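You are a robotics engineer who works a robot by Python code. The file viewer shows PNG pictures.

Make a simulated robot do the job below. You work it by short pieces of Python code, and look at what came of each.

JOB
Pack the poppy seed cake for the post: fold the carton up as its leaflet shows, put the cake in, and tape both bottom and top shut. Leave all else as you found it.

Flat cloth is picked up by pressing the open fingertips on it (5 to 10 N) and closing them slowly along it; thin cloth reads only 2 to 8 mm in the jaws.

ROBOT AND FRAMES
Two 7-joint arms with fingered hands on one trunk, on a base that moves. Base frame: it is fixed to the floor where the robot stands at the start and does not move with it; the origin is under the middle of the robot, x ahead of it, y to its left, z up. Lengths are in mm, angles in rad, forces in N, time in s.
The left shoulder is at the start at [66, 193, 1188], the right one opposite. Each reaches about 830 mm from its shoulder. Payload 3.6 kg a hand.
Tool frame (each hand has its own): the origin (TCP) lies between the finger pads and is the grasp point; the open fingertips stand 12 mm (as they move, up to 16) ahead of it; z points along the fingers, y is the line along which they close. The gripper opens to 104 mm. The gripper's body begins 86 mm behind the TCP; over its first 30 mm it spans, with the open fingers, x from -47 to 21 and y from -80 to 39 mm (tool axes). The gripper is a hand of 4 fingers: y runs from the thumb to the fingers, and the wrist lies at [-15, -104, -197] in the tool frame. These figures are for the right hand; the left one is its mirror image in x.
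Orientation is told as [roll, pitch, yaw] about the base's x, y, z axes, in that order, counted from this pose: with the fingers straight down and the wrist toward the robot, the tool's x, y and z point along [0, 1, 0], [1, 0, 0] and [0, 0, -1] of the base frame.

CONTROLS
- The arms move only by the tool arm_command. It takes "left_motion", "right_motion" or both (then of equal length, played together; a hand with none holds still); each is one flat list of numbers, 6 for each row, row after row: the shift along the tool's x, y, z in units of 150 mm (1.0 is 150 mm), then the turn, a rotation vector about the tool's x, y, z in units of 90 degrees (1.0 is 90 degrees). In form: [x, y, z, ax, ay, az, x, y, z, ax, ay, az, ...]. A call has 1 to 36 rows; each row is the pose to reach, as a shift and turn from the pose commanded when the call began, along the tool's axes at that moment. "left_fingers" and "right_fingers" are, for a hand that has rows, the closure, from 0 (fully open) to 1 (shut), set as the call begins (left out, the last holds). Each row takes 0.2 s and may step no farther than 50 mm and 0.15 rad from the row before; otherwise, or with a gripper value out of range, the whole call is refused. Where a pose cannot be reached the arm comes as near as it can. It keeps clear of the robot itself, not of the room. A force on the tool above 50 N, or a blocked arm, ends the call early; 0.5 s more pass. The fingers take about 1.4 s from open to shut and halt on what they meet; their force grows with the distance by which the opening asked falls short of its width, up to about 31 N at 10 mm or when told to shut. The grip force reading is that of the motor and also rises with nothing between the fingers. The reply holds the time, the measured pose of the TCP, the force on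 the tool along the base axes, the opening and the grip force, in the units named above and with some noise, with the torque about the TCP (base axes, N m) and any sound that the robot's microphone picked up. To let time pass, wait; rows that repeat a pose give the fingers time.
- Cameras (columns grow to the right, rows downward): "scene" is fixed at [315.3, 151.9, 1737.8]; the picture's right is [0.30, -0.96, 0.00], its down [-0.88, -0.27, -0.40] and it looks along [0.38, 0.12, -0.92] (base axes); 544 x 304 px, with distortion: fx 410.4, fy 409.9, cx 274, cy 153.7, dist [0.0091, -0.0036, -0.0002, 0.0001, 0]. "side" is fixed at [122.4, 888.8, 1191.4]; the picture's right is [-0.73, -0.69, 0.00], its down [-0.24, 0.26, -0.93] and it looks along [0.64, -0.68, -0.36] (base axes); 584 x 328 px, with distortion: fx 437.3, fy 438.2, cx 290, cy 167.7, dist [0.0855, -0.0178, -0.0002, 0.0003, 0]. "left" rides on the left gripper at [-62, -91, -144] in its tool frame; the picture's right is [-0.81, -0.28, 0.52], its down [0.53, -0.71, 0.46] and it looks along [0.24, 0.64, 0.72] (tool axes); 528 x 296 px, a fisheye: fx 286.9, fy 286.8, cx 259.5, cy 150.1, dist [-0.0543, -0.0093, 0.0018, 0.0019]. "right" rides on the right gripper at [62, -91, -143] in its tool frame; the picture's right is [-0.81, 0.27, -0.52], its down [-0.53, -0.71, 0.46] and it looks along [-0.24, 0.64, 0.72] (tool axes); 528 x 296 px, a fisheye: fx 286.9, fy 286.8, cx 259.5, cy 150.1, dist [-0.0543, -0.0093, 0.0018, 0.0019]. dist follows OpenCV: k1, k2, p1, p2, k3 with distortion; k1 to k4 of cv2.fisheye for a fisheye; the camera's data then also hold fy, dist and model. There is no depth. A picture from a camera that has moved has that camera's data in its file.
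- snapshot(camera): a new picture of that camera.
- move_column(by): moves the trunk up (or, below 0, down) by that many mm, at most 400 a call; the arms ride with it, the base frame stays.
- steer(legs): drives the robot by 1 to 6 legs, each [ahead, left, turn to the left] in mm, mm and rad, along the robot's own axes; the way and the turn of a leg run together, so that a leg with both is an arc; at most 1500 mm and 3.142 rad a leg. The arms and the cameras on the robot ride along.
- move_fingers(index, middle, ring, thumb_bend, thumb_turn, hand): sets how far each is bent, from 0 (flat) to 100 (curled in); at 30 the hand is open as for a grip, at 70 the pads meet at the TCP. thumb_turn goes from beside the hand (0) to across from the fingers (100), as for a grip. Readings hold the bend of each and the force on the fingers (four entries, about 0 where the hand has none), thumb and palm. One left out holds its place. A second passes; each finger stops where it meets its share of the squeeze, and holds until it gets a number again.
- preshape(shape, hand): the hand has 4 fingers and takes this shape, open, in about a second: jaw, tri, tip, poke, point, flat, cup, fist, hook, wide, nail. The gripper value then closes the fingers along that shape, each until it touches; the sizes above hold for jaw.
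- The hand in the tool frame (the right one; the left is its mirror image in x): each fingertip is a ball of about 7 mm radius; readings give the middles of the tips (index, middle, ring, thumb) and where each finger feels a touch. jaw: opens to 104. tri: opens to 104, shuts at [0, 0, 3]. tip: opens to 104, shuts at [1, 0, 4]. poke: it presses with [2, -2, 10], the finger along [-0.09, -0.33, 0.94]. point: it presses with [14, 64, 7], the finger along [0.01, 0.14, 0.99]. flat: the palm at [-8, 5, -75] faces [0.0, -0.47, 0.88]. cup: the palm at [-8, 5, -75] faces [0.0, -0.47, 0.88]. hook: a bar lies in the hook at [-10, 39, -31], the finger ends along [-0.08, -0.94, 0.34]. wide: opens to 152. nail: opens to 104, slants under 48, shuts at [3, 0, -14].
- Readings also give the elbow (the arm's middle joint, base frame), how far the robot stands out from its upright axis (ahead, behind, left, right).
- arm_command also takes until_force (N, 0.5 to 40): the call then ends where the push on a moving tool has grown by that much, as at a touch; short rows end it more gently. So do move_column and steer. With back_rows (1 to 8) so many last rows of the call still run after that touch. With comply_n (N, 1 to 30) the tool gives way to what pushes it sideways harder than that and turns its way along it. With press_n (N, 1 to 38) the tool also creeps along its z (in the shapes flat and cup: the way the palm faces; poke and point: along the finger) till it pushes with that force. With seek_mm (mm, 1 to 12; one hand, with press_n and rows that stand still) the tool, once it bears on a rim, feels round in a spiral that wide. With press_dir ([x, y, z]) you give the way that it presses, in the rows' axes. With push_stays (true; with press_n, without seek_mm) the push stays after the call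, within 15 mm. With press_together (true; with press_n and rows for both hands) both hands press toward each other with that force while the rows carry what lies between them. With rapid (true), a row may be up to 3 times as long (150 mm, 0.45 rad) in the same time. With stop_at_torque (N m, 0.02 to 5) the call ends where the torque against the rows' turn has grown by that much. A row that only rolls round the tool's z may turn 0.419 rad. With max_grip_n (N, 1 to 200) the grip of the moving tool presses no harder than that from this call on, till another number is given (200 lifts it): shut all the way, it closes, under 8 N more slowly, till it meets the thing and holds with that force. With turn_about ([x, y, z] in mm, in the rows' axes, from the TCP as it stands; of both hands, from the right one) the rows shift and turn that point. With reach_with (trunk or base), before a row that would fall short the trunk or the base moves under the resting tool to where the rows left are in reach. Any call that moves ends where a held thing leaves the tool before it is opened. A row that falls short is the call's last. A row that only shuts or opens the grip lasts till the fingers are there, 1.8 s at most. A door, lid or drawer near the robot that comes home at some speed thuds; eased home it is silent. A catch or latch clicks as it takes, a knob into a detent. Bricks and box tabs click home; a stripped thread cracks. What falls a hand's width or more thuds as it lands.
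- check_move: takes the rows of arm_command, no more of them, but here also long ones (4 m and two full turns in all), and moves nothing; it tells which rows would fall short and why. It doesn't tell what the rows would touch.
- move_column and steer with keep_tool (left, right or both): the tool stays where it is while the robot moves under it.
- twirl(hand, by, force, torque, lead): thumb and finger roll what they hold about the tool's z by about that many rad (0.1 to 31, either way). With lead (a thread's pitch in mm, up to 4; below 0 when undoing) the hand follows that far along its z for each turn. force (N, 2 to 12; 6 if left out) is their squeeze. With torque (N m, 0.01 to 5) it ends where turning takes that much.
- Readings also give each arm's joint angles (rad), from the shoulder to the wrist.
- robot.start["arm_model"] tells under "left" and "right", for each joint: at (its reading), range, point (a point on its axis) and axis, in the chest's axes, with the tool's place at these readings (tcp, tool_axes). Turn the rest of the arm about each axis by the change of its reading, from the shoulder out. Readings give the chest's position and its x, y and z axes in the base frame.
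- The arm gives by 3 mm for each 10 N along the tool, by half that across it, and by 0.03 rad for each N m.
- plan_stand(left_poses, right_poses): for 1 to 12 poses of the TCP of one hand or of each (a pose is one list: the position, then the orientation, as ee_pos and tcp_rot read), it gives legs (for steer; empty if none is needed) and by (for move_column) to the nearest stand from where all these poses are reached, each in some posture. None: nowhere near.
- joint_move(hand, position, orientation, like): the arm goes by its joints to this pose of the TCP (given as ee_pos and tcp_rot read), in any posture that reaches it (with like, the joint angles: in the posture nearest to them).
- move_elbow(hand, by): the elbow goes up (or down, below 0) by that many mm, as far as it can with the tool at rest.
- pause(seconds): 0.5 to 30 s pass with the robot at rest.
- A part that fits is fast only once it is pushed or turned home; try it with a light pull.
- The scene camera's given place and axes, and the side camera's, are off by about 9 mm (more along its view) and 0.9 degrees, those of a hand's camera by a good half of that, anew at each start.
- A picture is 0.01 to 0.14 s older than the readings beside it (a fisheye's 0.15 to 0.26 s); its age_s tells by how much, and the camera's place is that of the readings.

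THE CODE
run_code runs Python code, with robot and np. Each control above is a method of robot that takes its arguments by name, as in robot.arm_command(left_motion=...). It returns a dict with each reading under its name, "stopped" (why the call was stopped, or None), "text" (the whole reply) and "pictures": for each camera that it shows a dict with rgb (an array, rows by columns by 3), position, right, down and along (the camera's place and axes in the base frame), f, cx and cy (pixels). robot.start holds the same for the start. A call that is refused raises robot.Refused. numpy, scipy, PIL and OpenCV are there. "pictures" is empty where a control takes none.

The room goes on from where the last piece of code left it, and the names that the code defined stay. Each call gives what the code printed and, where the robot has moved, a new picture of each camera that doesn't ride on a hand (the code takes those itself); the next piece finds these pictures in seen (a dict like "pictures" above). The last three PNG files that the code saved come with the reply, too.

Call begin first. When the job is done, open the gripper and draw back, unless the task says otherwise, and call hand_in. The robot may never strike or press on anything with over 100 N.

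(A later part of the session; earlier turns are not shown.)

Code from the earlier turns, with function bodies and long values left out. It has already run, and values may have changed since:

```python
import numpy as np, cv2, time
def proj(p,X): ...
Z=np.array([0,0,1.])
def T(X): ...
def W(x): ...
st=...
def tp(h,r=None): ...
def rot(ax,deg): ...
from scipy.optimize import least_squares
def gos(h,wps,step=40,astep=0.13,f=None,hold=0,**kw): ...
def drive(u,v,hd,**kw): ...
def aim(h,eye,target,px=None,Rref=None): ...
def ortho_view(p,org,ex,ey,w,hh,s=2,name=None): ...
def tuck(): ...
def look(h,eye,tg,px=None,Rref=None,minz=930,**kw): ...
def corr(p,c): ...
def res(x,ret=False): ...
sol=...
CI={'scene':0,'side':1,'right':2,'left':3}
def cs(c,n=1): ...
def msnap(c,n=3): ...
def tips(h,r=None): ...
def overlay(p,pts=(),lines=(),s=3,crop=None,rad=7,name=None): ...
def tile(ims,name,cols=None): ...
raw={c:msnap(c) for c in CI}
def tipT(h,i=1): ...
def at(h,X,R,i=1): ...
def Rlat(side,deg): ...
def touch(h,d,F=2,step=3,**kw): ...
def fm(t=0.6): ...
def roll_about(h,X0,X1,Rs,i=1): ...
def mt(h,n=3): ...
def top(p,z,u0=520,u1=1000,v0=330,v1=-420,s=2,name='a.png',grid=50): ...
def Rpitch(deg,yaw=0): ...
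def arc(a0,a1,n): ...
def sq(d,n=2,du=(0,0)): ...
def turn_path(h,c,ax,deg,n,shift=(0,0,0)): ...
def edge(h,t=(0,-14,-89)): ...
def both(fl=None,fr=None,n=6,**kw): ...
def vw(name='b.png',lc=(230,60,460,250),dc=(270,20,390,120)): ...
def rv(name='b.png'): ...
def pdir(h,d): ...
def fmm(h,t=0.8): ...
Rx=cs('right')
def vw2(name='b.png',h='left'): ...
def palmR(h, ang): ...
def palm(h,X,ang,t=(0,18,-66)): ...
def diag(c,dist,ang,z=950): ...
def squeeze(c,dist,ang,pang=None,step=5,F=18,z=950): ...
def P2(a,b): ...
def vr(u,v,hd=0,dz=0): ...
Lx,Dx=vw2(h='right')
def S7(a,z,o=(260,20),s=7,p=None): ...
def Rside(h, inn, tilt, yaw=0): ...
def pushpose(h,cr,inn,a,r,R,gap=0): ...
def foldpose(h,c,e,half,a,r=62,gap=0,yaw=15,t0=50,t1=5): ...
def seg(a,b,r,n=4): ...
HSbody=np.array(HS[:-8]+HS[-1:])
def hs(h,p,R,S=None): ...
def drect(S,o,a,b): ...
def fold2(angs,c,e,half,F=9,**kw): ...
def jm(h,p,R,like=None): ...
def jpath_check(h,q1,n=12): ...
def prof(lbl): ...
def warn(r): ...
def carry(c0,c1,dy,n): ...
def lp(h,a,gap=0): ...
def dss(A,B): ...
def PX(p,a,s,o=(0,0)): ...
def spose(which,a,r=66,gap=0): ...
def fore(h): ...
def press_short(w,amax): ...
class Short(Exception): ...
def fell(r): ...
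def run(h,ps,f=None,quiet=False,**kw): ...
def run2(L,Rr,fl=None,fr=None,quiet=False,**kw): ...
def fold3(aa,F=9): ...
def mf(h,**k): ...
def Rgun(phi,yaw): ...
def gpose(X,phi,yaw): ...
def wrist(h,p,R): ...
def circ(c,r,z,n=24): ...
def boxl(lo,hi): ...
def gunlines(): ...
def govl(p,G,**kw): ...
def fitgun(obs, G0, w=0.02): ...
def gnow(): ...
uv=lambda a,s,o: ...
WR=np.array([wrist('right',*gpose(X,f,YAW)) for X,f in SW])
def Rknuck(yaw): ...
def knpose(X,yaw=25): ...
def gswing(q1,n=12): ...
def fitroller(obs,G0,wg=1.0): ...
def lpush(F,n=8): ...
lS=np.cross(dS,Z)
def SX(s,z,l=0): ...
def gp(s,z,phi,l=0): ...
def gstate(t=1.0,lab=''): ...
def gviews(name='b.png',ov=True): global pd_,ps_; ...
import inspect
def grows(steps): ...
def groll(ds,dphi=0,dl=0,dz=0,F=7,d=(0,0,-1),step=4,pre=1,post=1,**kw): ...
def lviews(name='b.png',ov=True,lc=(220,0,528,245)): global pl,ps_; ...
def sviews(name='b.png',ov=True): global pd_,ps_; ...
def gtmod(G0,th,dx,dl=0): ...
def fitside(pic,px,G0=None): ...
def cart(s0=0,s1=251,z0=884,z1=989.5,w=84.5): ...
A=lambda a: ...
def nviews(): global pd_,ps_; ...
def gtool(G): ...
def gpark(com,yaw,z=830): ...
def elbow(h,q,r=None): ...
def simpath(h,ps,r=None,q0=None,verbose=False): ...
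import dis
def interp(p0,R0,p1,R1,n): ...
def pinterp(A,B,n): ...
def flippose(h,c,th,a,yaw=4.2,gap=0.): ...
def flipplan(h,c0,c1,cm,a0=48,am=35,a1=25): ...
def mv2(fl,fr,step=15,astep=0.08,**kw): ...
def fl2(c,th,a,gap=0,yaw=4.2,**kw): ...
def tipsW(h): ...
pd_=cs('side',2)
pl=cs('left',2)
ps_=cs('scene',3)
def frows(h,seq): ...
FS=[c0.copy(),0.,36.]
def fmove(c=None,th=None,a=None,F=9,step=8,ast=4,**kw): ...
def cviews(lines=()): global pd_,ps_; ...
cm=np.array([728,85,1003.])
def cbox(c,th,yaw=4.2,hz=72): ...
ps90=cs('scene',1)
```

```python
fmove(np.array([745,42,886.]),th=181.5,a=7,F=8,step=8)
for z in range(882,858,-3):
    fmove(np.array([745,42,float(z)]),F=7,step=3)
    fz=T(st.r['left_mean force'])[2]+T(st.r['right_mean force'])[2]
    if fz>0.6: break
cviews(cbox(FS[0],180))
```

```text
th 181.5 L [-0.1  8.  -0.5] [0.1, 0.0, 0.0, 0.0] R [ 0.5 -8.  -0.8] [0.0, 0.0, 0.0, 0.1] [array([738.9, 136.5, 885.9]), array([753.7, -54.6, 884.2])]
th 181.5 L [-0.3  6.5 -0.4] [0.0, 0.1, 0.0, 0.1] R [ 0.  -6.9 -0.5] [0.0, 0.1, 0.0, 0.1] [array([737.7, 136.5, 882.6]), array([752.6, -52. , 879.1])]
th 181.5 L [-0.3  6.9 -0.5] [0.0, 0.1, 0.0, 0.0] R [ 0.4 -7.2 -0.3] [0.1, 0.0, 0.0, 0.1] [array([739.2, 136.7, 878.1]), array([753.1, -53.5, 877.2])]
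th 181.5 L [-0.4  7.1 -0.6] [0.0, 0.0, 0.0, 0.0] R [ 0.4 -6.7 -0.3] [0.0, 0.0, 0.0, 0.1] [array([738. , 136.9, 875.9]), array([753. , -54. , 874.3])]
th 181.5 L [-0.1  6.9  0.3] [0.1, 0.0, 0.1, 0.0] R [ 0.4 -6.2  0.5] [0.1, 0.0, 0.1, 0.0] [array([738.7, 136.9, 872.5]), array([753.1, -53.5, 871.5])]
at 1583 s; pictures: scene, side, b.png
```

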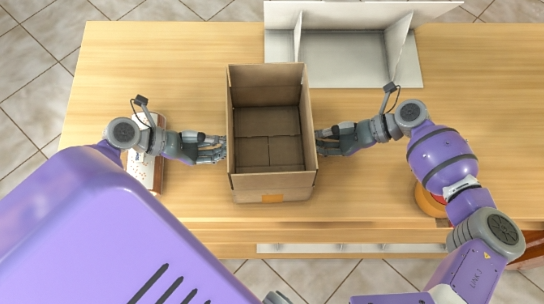

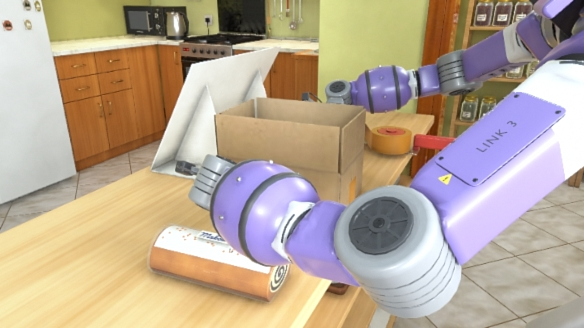

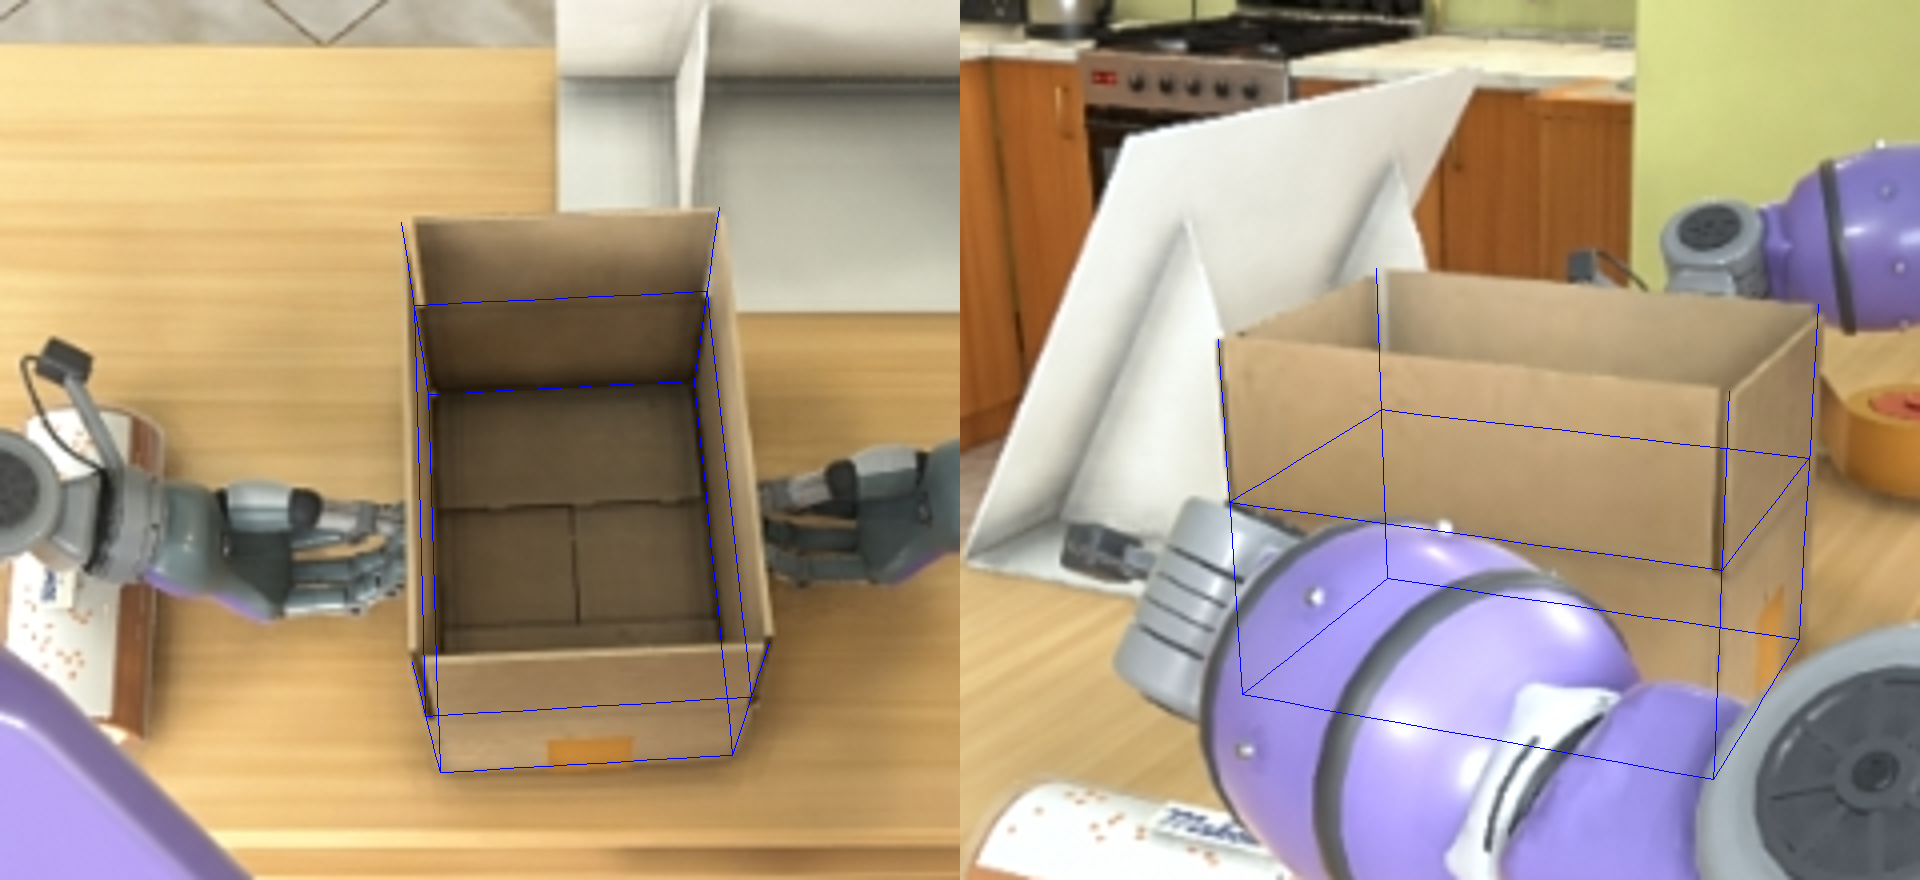

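```python
(PL,RL),(PR_,RR)=tp('left'),tp('right')
offs=[(1,0),(2.5,0),(4,0),(7,1),(10,5),(14,15),(20,35),(28,65),(38,100),(48,135),(55,165)]
run2([(PL+lS*a+Z*b,RL) for a,b in offs],[(PR_-lS*a+Z*b,RR) for a,b in offs])
CC=np.array([745,42,872.])
cviews(cbox(CC,180))
```

```text
left T [ 734.4  191.8 1041.7] x [-1.   -0.08  0.03] y [-0.02 -0.12 -0.99] z [ 0.08 -0.99  0.12] F [-0.5 -0.5  0.1] M [-0.01 -0.06  0.  ] gap 0.0 gf 31.1 ff [0.0, 0.0, 0.1, 0.0, 0.0, 0.0] q [ 1.41  0.86 -0.73  1.61  2.04 -1.31  2.14]
right T [ 758.2 -108.6 1039.9] x [ 1.    0.07 -0.03] y [-0.04  0.12 -0.99] z [-0.06  0.99  0.12] F [-0.5 -0.2 -0.5] M [-0.03 -0.    0.01] gap 0.0 gf 30.9 ff [0.1, 0.1, 0.0, 0.1, 0.0, 0.0] q [ 1.56  1.02 -0.93  1.33  2.3  -1.48  1.8 ]
Traceback (most recent call last):
  File "code242", line 5, in <module>
    cviews(cbox(CC,180))
    ~~~~~~^^^^^^^^^^^^^^
  File "code237", line 21, in cviews
    ps_=cs('scene',2); pd_=cs('side',2)
IndexError: invalid index to scalar variable.
at 1586 s; pictures: scene, side
```

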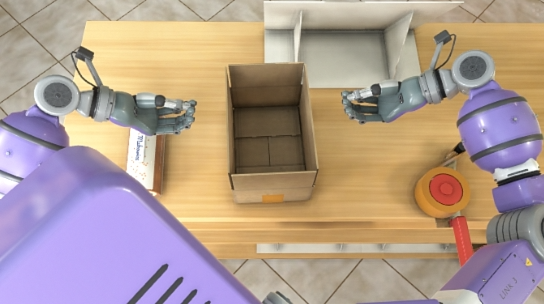

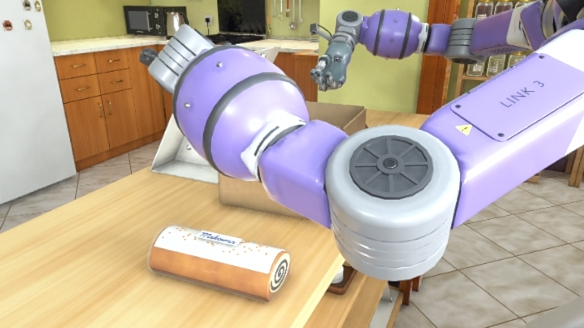

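```python
CB=CC.copy()
users=[k for k,v in list(globals().items()) if callable(v) and hasattr(v,'__code__') and 'CC' in v.__code__.co_names]
print(users)
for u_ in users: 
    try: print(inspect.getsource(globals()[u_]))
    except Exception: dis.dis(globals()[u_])
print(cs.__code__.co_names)
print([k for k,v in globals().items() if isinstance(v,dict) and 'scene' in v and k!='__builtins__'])
import gc
c_=[o for o in gc.get_objects() if isinstance(o,dict) and 'scene' in o and 'side' in o and not isinstance(o['scene'],dict)]
print(c_)
```

```text
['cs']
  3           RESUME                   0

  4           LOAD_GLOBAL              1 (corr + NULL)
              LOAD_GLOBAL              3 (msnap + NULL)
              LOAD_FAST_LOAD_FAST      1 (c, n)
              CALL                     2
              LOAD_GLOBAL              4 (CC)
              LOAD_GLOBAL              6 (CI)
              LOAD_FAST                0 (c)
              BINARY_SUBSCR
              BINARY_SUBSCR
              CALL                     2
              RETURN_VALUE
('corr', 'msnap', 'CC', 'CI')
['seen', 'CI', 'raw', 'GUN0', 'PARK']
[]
at 1586 s; pictures: none, as the robot has not moved
```

```python
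print(CI)
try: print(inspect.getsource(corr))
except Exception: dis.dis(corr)
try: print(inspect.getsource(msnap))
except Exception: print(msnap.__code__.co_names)
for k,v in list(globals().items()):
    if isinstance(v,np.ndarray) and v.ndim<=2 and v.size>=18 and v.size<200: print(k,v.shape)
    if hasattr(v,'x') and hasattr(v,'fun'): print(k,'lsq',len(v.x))
print({k:(v if k!='rgb' else v.shape) for k,v in pl.items()})
import glob; print(glob.glob('*.np*'),glob.glob('*.pk*'),glob.glob('*.json')[:5])
```

```text
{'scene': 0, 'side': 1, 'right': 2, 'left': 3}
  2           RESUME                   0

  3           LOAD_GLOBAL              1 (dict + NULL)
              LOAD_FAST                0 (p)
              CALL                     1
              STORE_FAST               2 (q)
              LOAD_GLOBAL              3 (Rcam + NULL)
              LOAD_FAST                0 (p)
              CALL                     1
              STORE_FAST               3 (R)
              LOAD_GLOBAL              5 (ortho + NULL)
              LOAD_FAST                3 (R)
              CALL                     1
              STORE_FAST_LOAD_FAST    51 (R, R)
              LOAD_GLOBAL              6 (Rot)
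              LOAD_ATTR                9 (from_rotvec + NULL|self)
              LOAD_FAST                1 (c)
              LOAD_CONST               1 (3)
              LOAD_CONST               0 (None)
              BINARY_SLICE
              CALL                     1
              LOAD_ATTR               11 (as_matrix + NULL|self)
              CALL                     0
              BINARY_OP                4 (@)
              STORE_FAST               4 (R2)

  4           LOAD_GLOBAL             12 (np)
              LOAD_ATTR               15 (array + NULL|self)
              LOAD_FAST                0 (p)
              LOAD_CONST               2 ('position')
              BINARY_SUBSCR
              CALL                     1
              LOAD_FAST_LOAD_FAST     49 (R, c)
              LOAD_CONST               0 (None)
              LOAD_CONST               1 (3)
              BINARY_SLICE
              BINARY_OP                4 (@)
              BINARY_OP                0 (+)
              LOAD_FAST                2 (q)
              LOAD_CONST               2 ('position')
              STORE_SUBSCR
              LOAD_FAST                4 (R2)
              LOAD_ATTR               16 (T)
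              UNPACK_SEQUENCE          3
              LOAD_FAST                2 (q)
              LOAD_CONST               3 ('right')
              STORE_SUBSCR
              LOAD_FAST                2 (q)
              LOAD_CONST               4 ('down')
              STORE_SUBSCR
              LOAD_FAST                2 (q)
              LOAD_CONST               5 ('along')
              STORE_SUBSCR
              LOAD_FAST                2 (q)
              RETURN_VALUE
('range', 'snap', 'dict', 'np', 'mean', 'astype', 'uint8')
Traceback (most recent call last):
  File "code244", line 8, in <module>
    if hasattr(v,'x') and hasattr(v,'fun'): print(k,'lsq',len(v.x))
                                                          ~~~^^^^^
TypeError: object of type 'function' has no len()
at 1586 s; pictures: none, as the robot has not moved
```

```python
from scipy.optimize import OptimizeResult
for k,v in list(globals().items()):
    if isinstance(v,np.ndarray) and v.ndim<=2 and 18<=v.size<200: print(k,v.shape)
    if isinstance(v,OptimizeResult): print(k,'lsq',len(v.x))
print([ (len(o.x)) for o in gc.get_objects() if isinstance(o,OptimizeResult)])
pics=[(k,v) for k,v in globals().items() if isinstance(v,dict) and 'rgb' in v]
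for k,v in pics: print(k,v.get('model'),np.round(v['position'],2),type(v['position']).__name__,v['rgb'].shape,[x for x in v.keys() if x not in ('rgb','position','right','down','along','f','cx','cy','fy','dist','model')])
print({k:(type(v),list(v.keys()) if isinstance(v,dict) else None) for k,v in raw.items()})
import glob; print(glob.glob('*.np*'),glob.glob('*.pk*'),glob.glob('*.json')[:5])
```

```text
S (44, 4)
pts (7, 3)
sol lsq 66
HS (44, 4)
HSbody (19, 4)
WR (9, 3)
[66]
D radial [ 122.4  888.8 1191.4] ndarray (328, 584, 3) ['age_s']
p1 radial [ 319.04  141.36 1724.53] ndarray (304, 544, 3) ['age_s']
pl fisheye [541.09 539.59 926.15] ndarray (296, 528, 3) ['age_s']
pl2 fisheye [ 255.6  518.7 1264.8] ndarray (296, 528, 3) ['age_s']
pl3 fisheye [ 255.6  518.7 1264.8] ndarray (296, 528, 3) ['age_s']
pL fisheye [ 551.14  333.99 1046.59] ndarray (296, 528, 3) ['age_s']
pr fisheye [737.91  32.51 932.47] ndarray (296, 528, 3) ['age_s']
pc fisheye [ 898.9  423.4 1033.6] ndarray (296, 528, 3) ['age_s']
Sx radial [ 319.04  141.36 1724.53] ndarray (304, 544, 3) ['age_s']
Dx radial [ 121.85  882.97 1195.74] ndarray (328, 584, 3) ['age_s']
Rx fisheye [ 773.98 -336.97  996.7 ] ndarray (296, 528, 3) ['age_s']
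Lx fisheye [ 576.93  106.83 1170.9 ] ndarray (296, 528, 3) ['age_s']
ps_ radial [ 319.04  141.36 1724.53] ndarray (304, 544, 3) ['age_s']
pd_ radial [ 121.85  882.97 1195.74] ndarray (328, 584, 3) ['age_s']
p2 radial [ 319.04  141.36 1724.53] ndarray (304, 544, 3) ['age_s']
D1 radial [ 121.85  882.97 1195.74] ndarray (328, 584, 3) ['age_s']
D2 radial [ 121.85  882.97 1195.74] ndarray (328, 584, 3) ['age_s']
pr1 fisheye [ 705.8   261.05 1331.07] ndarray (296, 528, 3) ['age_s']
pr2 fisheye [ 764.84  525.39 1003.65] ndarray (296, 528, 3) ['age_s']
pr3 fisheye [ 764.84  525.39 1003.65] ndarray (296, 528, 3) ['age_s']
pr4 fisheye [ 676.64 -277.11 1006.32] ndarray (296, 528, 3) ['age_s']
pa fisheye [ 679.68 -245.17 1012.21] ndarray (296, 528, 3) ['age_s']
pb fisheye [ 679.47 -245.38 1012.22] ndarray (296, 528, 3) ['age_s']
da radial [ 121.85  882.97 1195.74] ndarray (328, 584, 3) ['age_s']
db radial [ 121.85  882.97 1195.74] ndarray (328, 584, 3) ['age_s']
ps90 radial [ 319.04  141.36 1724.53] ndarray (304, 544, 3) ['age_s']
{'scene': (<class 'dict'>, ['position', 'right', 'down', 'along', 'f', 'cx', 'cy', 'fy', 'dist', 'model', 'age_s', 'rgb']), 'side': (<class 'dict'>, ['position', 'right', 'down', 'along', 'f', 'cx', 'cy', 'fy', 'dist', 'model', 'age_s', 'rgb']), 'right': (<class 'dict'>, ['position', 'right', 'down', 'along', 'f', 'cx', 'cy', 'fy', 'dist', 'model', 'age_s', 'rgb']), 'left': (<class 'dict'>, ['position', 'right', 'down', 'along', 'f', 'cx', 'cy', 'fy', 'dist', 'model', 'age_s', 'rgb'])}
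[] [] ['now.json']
at 1586 s; pictures: none, as the robot has not moved
```

```python
print(sol.x[:24].reshape(4,6).round(4))
CC=sol.x[:24].reshape(4,6).copy()
a_=cs('scene',1); b_=cs('side',1)
print(a_['position']-ps_['position'],a_['along']-ps_['along'],b_['position']-pd_['position'],b_['along']-pd_['along'])
for h in ('left','right'):
    p_=cs(h,1); print(h,np.linalg.norm(corr(raw[h],CC[CI[h]])['position']-{'left':Lx,'right':Rx}[h]['position']))
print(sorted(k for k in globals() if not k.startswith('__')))
```

```text
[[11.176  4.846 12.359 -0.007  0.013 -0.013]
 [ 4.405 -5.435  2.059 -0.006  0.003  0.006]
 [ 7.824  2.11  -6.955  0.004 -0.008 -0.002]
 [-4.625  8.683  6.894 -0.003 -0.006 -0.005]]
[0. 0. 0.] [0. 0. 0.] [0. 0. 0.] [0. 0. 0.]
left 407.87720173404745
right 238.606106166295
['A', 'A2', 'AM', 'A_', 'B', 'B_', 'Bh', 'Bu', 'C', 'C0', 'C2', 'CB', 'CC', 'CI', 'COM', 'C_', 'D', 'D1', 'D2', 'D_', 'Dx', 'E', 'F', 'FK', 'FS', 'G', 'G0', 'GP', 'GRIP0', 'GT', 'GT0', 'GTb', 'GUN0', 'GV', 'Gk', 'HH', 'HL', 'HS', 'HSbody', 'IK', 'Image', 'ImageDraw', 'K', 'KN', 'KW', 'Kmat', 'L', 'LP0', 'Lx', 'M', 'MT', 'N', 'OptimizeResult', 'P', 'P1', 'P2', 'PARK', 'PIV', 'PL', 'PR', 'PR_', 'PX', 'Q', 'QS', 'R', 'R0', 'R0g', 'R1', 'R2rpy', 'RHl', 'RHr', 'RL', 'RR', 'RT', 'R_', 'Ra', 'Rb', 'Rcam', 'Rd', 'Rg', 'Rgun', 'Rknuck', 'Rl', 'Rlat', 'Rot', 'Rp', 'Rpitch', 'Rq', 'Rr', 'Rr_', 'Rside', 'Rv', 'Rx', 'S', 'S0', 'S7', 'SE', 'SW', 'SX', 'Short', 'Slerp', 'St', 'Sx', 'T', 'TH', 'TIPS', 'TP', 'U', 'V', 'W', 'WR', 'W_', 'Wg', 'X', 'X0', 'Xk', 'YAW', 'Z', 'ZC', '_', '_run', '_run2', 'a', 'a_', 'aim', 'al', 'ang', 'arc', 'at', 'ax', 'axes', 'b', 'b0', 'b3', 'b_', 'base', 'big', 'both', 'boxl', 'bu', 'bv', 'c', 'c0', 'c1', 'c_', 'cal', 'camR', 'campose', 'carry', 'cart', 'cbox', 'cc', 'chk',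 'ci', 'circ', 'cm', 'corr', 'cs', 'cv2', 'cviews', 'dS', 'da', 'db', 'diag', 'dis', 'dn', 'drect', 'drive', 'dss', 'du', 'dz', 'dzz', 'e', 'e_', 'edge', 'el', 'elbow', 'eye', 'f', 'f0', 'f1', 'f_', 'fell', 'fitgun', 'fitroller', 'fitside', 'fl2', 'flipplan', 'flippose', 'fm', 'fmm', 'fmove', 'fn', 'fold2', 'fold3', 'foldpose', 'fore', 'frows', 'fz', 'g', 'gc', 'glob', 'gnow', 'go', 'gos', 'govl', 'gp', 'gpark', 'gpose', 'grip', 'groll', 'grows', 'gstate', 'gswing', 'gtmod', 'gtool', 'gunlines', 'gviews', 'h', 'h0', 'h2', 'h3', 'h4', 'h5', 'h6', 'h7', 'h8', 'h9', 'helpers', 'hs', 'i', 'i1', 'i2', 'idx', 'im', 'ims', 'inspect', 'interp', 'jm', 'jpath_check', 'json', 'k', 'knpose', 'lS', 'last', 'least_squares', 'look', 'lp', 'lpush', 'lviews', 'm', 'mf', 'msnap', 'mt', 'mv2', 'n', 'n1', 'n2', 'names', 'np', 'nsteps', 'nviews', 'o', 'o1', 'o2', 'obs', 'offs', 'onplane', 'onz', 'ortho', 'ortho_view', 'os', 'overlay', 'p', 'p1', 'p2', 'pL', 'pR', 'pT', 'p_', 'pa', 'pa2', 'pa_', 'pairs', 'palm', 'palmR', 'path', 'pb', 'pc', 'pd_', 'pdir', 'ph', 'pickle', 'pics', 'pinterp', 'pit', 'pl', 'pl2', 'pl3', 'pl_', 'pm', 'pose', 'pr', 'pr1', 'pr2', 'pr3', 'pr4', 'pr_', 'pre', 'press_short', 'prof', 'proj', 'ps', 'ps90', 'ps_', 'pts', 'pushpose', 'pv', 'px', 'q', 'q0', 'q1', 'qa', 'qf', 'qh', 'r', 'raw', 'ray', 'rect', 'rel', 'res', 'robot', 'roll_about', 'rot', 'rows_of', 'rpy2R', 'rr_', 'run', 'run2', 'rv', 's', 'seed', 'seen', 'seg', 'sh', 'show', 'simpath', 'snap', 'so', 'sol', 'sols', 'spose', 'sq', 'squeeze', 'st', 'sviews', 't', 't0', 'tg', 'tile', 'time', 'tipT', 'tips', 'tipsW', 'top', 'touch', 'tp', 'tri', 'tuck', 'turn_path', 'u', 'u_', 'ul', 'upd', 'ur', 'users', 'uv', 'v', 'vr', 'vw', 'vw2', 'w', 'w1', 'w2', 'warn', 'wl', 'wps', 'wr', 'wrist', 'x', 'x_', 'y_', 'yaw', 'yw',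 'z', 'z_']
at 1586 s; pictures: none, as the robot has not moved
```

```python
CBOX=np.array([745,42,872.])
cax=np.array([818-624,332-320,0.]); cax/=np.linalg.norm(cax); cin=np.cross(cax,Z); CK=np.array([721,326,831.])
print(cin)
Rc=Rside('left',cin,-15)
r=vr(178,95,0.0,0)
P,R=tp('left')
o=simpath('left',pinterp((P,R),(CK+Z*170,Rc),10))
for e,q,el in o[::3]: print(round(e,1),q.round(2),el.round())
o2=simpath('left',[(CK+Z*170,Rc),(CK,Rc),(CK+Z*220,Rc),(np.array([745,45,1050.]),Rc),(np.array([745,45,838.]),Rc)],r=r,q0=o[-1][1],verbose=True)
```

```text
[ 0.062 -0.998  0.   ]
0.0 [ 1.39  0.98 -0.76  1.76  2.04 -1.16  2.48] [ 418.  520. 1059.]
13.5 [ 2.81  1.04 -2.55  1.98  2.69 -0.5   2.98] [ 397.  533. 1261.]
144.6 [ 2.63  1.27 -2.55  2.05  2.84 -0.25  2.98] [ 356.  563. 1200.]
268.1 [ 0.78  1.01 -0.88  2.49  2.84  1.19  2.98] [325. 519. 989.]
19.6 [ 2.16 -0.38  1.55  1.24  1.78  1.99  0.85] [ 545.  198. 1191.]
0.0 [ 2.15 -0.38  2.1   1.33  1.62  1.4   0.67] [ 545.  194. 1172.]
0.0 [ 2.6  -0.38  2.11  1.34  1.3   1.66  0.85] [ 511.  194. 1302.]
30.8 [ 2.27 -0.38  2.07  0.05  1.49  1.7   2.01] [ 542.  196. 1210.]
30.3 [ 1.88 -0.38  1.9   0.05  1.55  1.35  1.88] [ 539.  198. 1097.]
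at 1586 s; pictures: none, as the robot has not moved
```

```python
def unw(h,X1,a1,n=14,a0=7,th1=0):
    P,R=tp(h); out=[]
    for k in range(1,n+1):
        t=k/n; th=181.5+(th1-181.5)*t; a=a0+(a1-a0)*t
        out.append((P+(np.array(X1)-P)*t,flippose(h,CBOX,th,a)[1]))
    return out
pl_path=unw('left',(690,310,1040),70)
pl_path+=pinterp(pl_path[-1],(CK+Z*170,Rc),4)
o=simpath('left',pl_path)
for e,q,el in o[::2]+o[-1:]: print(round(e,1),q.round(2),el.round())
o2=simpath('left',[(CK+Z*170,Rc),(CK,Rc),(CK+Z*220,Rc),(np.array([745,45,1050.]),Rc),(np.array([745,45,838.]),Rc)],r=r,q0=o[-1][1],verbose=True)
pr_path=unw('right',(620,-190,1060),50,th1=30)
o=simpath('right',pr_path)
for e,q,el in o[::2]+o[-1:]: print(round(e,1),q.round(2),el.round())
```

```text
0.0 [ 1.28  0.88 -0.64  1.66  2.05 -1.2   1.9 ] [ 423.  503. 1030.]
0.0 [ 1.09  0.82 -0.44  1.62  2.13 -1.14  1.32] [402. 492. 993.]
0.0 [ 1.07  0.69 -0.31  1.43  2.21 -1.31  0.75] [417. 463. 970.]
0.0 [ 1.2   0.59 -0.28  1.19  2.22 -1.57  0.25] [453. 441. 979.]
0.0 [ 1.36  0.55 -0.29  1.04  2.15 -1.79 -0.18] [ 484.  433. 1008.]
0.0 [ 1.43  0.58 -0.3   1.09  2.04 -1.89 -0.54] [ 491.  442. 1028.]
0.0 [ 1.4   0.67 -0.25  1.36  1.92 -1.86 -0.81] [ 472.  464. 1030.]
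0.0 [ 1.41  0.72 -0.29  1.52  1.75 -1.84 -0.91] [ 465.  476. 1039.]
0.0 [ 1.54  0.69 -0.48  1.51  1.53 -1.92 -0.9 ] [ 488.  464. 1059.]
0.0 [ 1.59  0.66 -0.58  1.5   1.42 -1.96 -0.9 ] [ 499.  456. 1067.]
0.0 [ 1.64  0.63 -0.6   1.39  1.38 -1.94 -0.92] [ 494.  456. 1075.]
0.0 [ 1.33  0.62 -0.64  1.33  1.23 -1.63 -1.11] [ 458.  453. 1002.]
0.0 [ 1.77  0.63 -0.65  1.34  1.45 -1.99 -0.88] [ 505.  455. 1109.]
0.0 [ 1.94 -0.   -0.85  0.99  1.26 -1.77 -0.62] [ 558.  265. 1143.]
0.0 [ 1.59  0.04 -0.98  0.99  1.12 -1.44 -0.76] [ 531.  275. 1033.]
0.0 [ 1.46  1.09 -0.86  1.41  2.35 -1.37  1.61] [ 454. -378. 1085.]
0.0 [ 1.24  1.16 -0.72  1.49  2.49 -1.23  1.16] [ 423. -391. 1073.]
0.0 [ 1.09  1.13 -0.58  1.46  2.61 -1.25  0.7 ] [ 411. -390. 1054.]
0.0 [ 1.03  1.06 -0.47  1.39  2.65 -1.38  0.32] [ 414. -380. 1036.]
0.0 [ 1.05  1.01 -0.39  1.33  2.63 -1.55 -0.01] [ 424. -371. 1027.]
0.0 [ 1.08  0.99 -0.32  1.33  2.57 -1.68 -0.3 ] [ 430. -368. 1028.]
0.0 [ 1.06  1.02 -0.22  1.41  2.51 -1.75 -0.58] [ 423. -376. 1035.]
0.0 [ 1.02  1.05 -0.15  1.48  2.49 -1.76 -0.71] [ 414. -383. 1040.]
at 1586 s; pictures: none, as the robot has not moved
```

```python
pl_path=unw('left',(690,310,1050),70,n=28); pr_path=unw('right',(620,-190,1060),50,th1=30,n=28)
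run2(pl_path,pr_path,fl=0)
drive(180,95,0.0)
gos('left',[(CK+Z*130,Rc)],step=25,astep=0.1)
pl=cs('left',3); ps_=cs('scene',2); pd_=cs('side',2)
ckl=[(CK-cax*100+Z*30,CK+cax*100+Z*30),(CK-cax*100+cin*35,CK+cax*100+cin*35),(CK-cax*100-cin*35,CK+cax*100-cin*35)]
overlay(pl,lines=ckl,s=3,name='a.png'); tile([overlay(ps_,lines=ckl,s=4,crop=(80,60,280,230)),overlay(pd_,lines=ckl,s=5,crop=(120,160,330,320))],'b.png')
```

```text
left T [ 691.8  309.2 1048.8] x [1.   0.07 0.  ] y [ 0.06 -0.94  0.35] z [ 0.03 -0.34 -0.94] F [-0.3  0.4  0. ] M [-0.01 -0.01 -0.02] gap 101.5 gf 0.0 ff [0.0, 0.1, 0.1, 0.1, 0.0, 0.0] q [ 1.4   0.82 -0.35  1.52  1.96 -1.7  -0.94]
right T [ 622.1 -190.5 1058.6] x [-0.87 -0.07  0.49] y [0.26 0.79 0.55] z [-0.43  0.61 -0.67] F [-1.   0.5  0.3] M [-0.02 -0.03 -0.03] gap 0.0 gf 31.4 ff [0.0, 0.0, 0.0, 0.0, 0.0, 0.0] q [ 1.02  0.96 -0.04  1.48  2.4  -1.83 -0.64]
base (array([178.723,  91.305]), 0.0022999999999999687) None
left T [719.4 327.2 960.6] x [1.   0.06 0.  ] y [ 0.06 -0.96 -0.26] z [-0.01  0.26 -0.97] F [-0.  -1.1 -1.2] M [ 0.03  0.01 -0.02] gap 101.5 gf 0.0 ff [0.0, 0.1, 0.0, 0.1, 0.1, 0.1] q [ 1.6   0.7  -0.71  1.43  1.44 -1.8  -0.94]
at 1595 s; pictures: scene, side, a.png
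```

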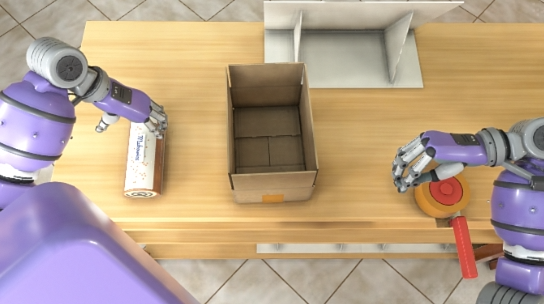

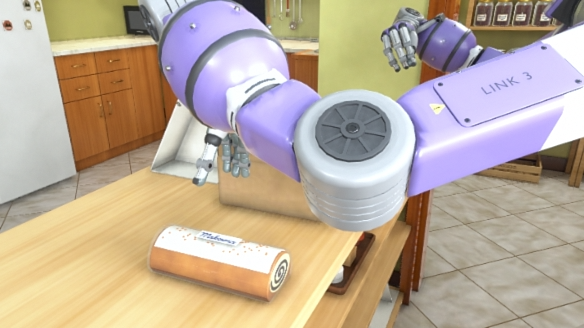

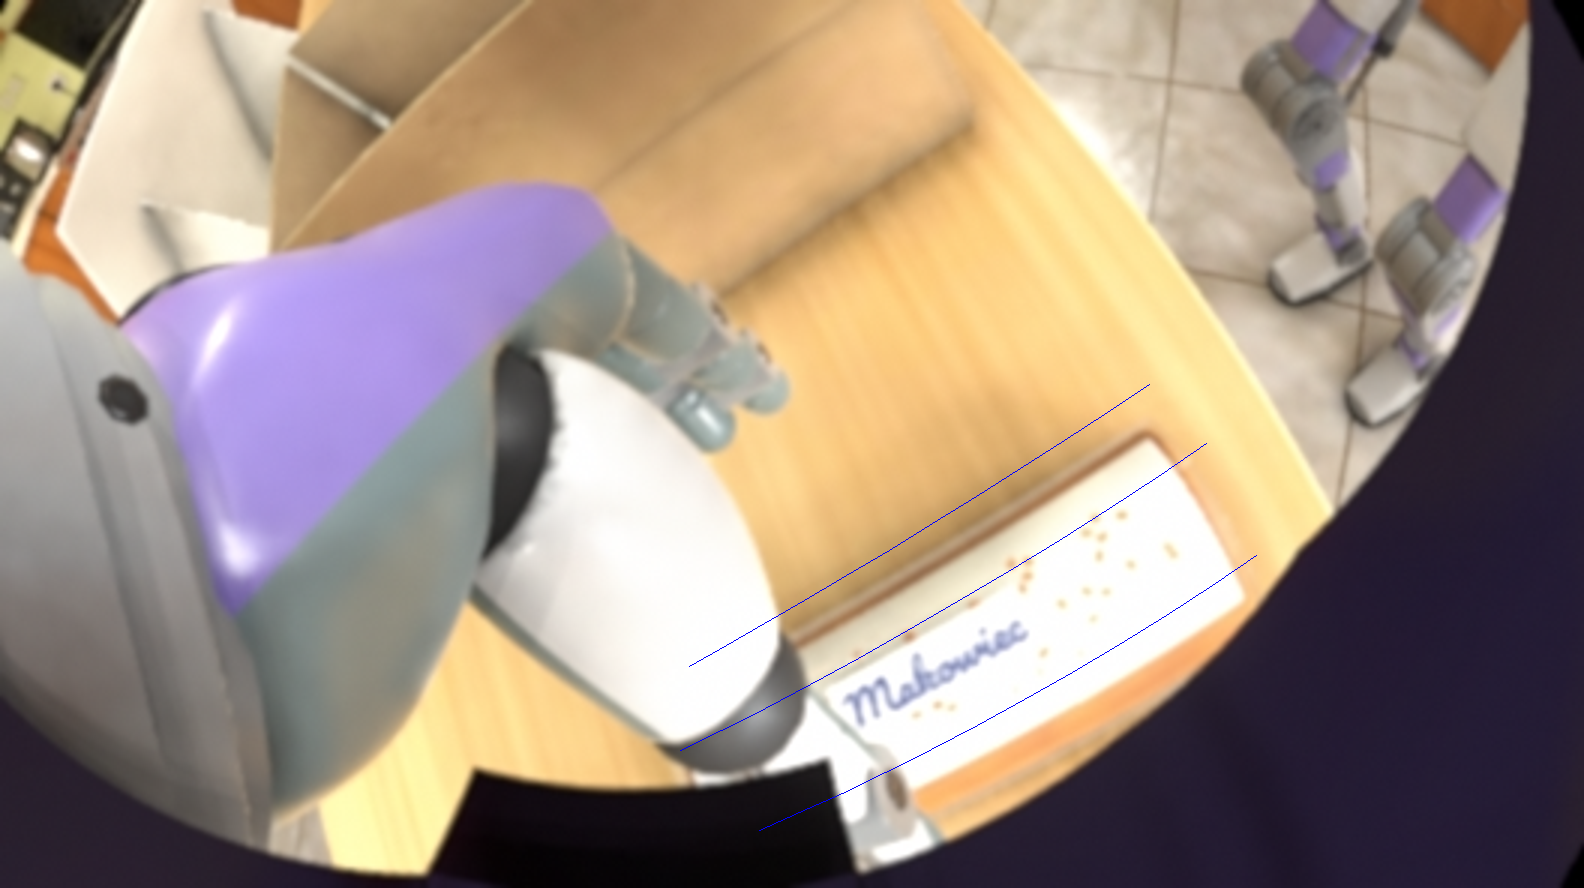

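```python
overlay(ps_,lines=ckl,s=7,crop=(95,85,215,215),name='a.png');overlay(pd_,lines=ckl,s=8,crop=(130,200,310,320),name='b.png');None
```

```text
at 1595 s; pictures: a.png, b.png
```

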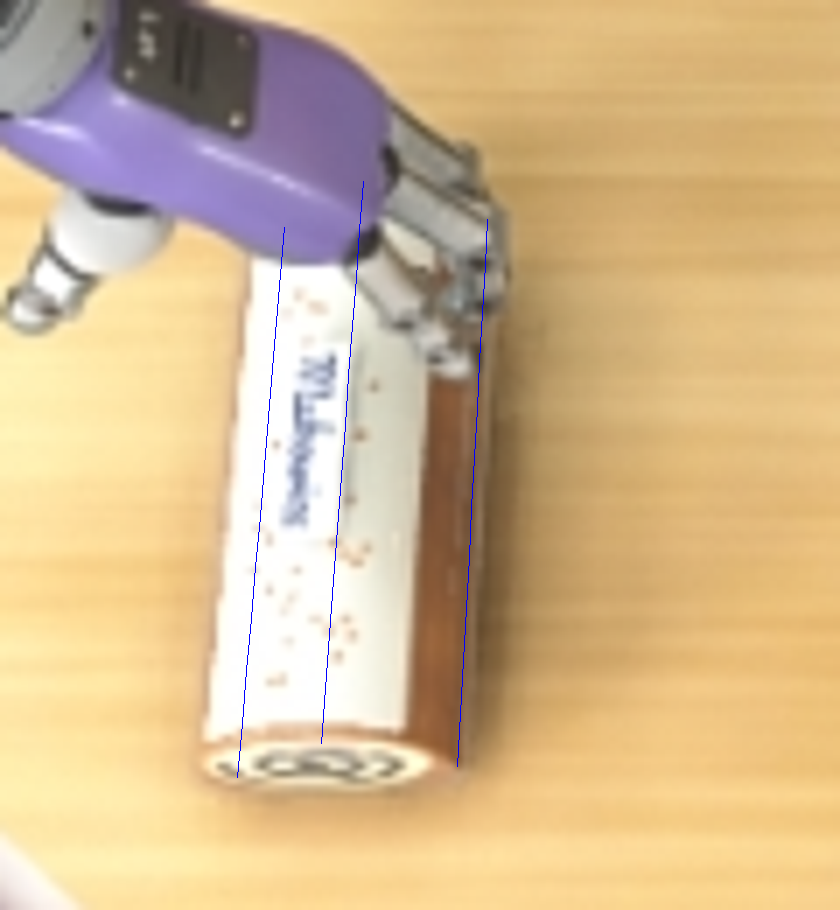

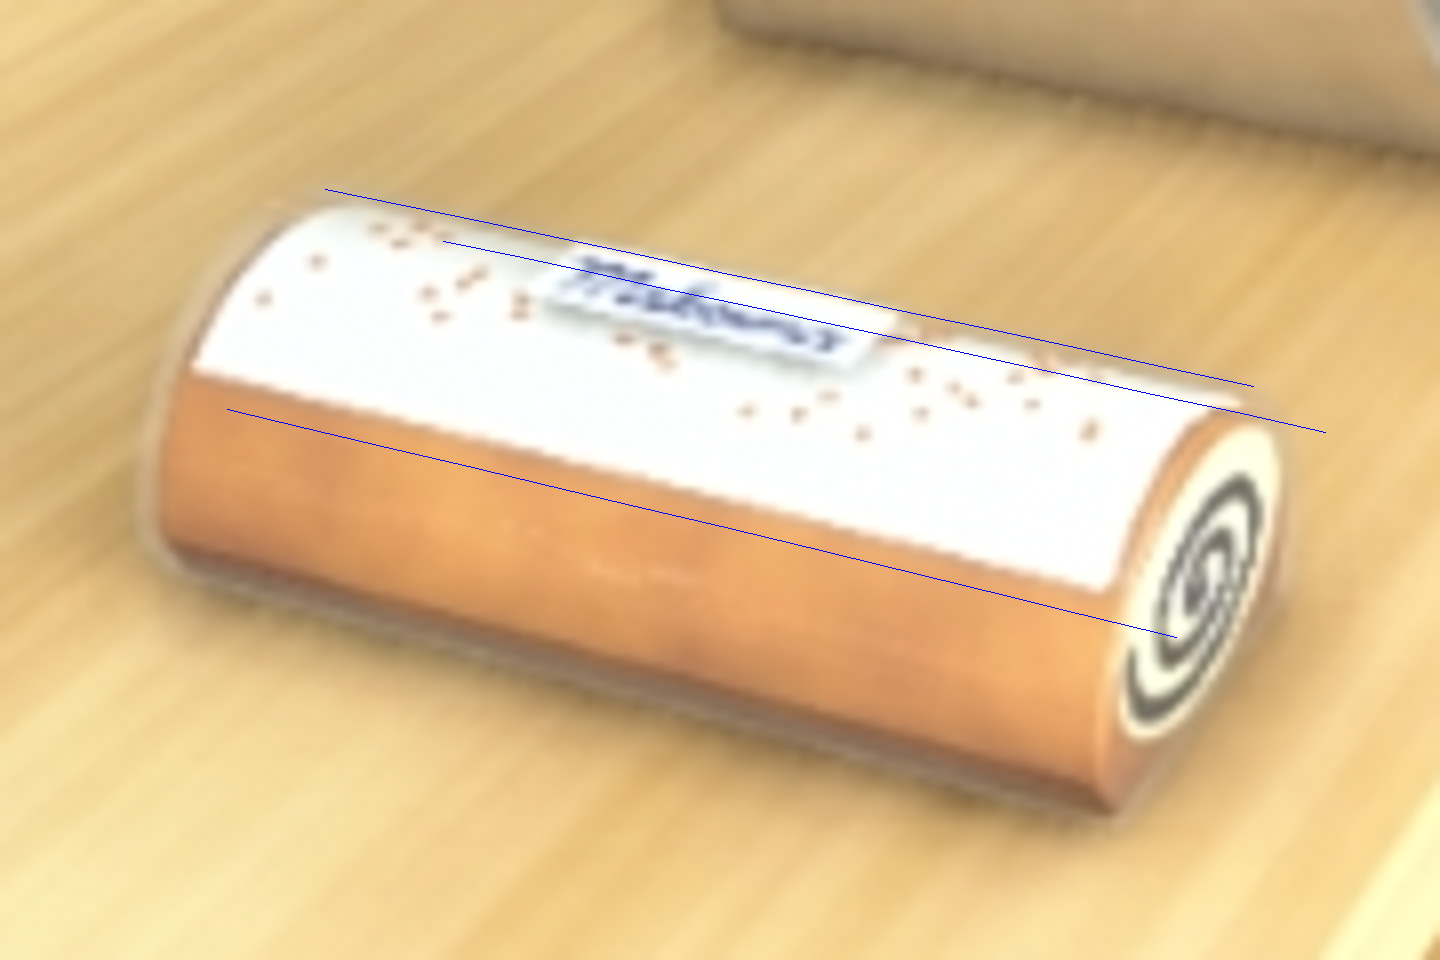

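```python
sa=lambda a:np.array(uv(a,7,(95,85))); sb=lambda a:np.array(uv(a,8,(130,200))); sl=lambda a:np.array(uv(a,3,(0,0)))
def tri2(*obs):
    def f(X): return np.concatenate([(proj(p,W(X))[0]-q)*np.linalg.norm(W(X)-p['position'])/p['f'] for p,q in obs])
    s_=least_squares(f,np.array([720,300,850.])); return s_.x.round(1),np.abs(s_.fun).max().round(1)
def onz2(p,q,z):
    s_=least_squares(lambda X:proj(p,W(np.r_[X,z]))[0]-q,np.array([720,300.])); return np.r_[s_.x,z].round(1)
print('spiral',tri2((ps_,sa((315,765))),(pd_,sb((1195,590)))))
print('label',tri2((ps_,sa((305,440))),(pd_,sb((715,305))),(pl,sl((935,672)))))
print('icing L near',tri2((ps_,sa((205,738))),(pd_,sb((1108,590))),(pl,sl((1243,598)))))
print('icing R near',tri2((ps_,sa((405,728))),(pl,sl((1150,440)))))
print('icing L far',onz2(pd_,sb((195,368)),838))
print('base L near',onz2(pd_,sb((1115,815)),801),'L far',onz2(pd_,sb((178,565)),801),'R near',onz2(pd_,sb((1283,592)),801),onz2(ps_,sa((465,775)),803))
print('scene right edge',onz2(ps_,sa((470,650)),812),onz2(ps_,sa((488,400)),812))
```

```text
spiral (array([626.1, 332.9, 824.6]), np.float64(0.7))
label (array([725.1, 339.8, 861.6]), np.float64(3.0))
icing L near (array([629.2, 363.6, 842.3]), np.float64(2.4))
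icing R near (array([634.2, 302.5, 835.2]), np.float64(0.9))
icing L far [826.2 366.6 838. ]
base L near [625.1 367.3 801. ] L far [825.1 378.1 801. ] R near [627.2 295.9 801. ] [629.2 289.8 803. ]
scene right edge [670.  290.6 812. ] [762.2 294.8 812. ]
at 1595 s; pictures: none, as the robot has not moved
```

```python
print(HSbody.round(0)); print(WR.round(0))
# carton pose from the scene picture
ps_=cs('scene',3)
overlay(ps_,lines=cbox(CBOX,180),s=7,crop=(205,50,345,215),name='a.png');None
```

```text
[[ -30.   32.  -72.   19.]
 [ -30.   13.  -85.   19.]
 [ -30.   -6.  -98.   19.]
 [ -30.  -26. -112.   19.]
 [ -30.  -45. -125.   19.]
 [ -13.   32.  -72.   19.]
 [ -13.   13.  -85.   19.]
 [ -13.   -6.  -98.   19.]
 [ -13.  -26. -112.   19.]
 [ -13.  -45. -125.   19.]
 [   4.   32.  -72.   19.]
 [   4.   13.  -85.   19.]
 [   4.   -6.  -98.   19.]
 [   4.  -26. -112.   19.]
 [   4.  -45. -125.   19.]
 [ -13.  -60. -140.   38.]
 [ -15.  -80. -165.   38.]
 [ -15. -104. -197.   52.]
 [  62.  -91. -150.   28.]]
[[ 779.    9. 1174.]
 [ 765.    8. 1217.]
 [ 742.    7. 1228.]
 [ 627.   -2. 1193.]
 [ 503.  -13. 1139.]
 [ 382.  -22. 1063.]
 [ 363.  -23. 1029.]
 [ 363.  -23.  968.]
 [ 419.  -18. 1089.]]
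at 1595 s; pictures: a.png
```

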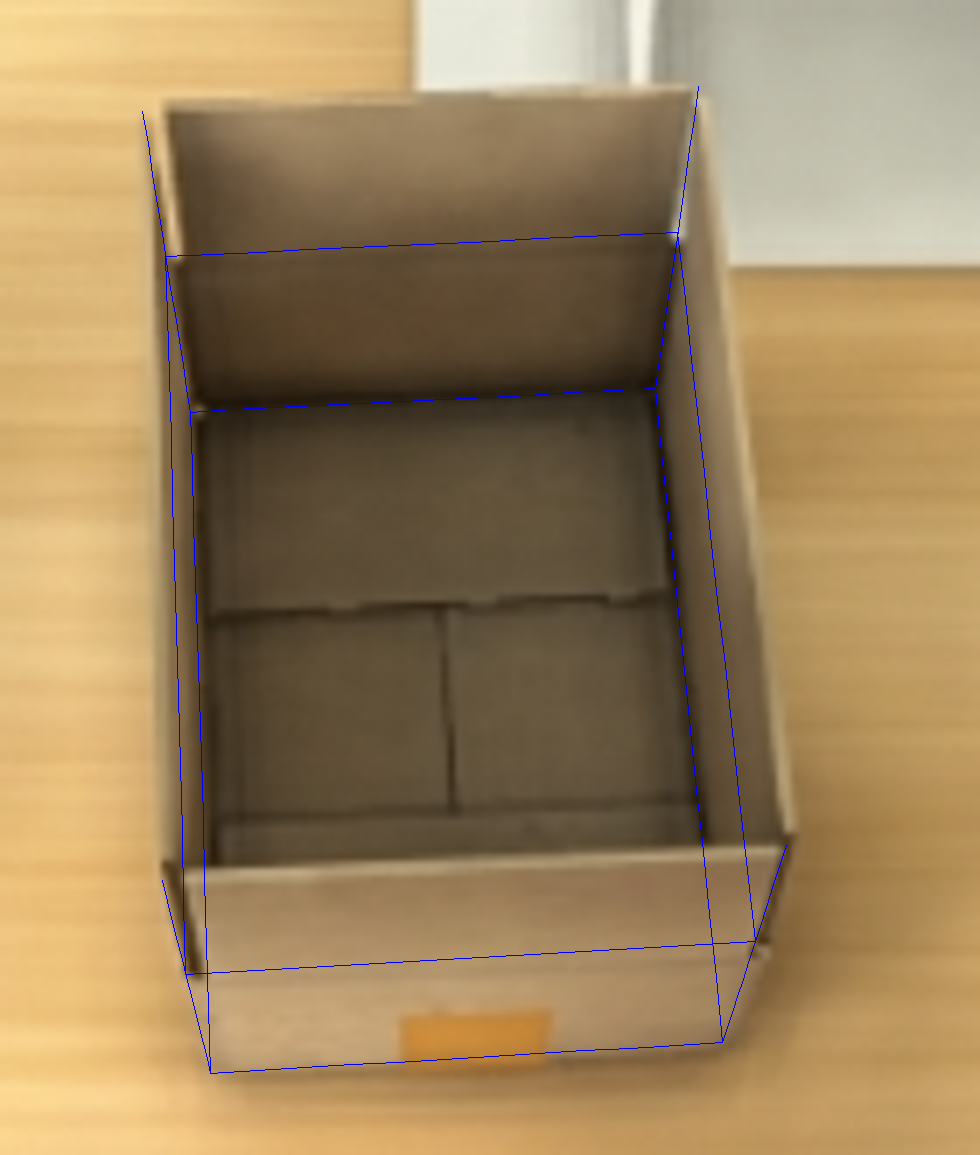

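```python
cax=rot(Z,3.0)@[1.,0,0]; cin=np.cross(cax,Z); CK=np.array([724,337.5,825.5])
Rc=Rside('left',cin,-10)
gos('left',[(CK+Z*75,Rc)],step=20,f=0)
ps_=cs('scene',2); pd_=cs('side',2)
gos('left',[(CK+Z*20,Rc)],step=5,until_force=2.5)
print(tipsW('left').round(1))
ps_=cs('scene',2); pd_=cs('side',2)
tile([overlay(ps_,pts=tipsW('left'),s=6,crop=(85,85,215,215)),overlay(pd_,pts=tipsW('left'),s=5,crop=(130,160,310,320))],'b.png')
```

```text
left T [725.  337.8 899.3] x [ 1.    0.05 -0.  ] y [ 0.05 -0.98 -0.18] z [-0.01  0.18 -0.98] F [-0.3 -0.   0.5] M [-0.03  0.04  0.  ] gap 101.5 gf 0.2 ff [0.0, 0.0, 0.1, 0.1, 0.0, 0.1] q [ 1.47  0.71 -0.69  1.35  1.44 -1.68 -1.09]
left T [724.4 337.9 846. ] x [ 1.    0.05 -0.  ] y [ 0.05 -0.98 -0.17] z [-0.01  0.17 -0.99] F [-0.2  0.8  0.6] M [-0.02  0.01  0.  ] gap 101.5 gf 0.0 ff [0.0, 0.1, 0.0, 0.0, 0.1, 0.0] q [ 1.38  0.7  -0.7   1.3   1.41 -1.58 -1.16]
[[721.4 281.4 831.9]
 [737.4 280.9 831.7]
 [753.8 280.5 835.5]
 [721.2 396.9 854.6]]
at 1599 s; pictures: scene, side, b.png
```

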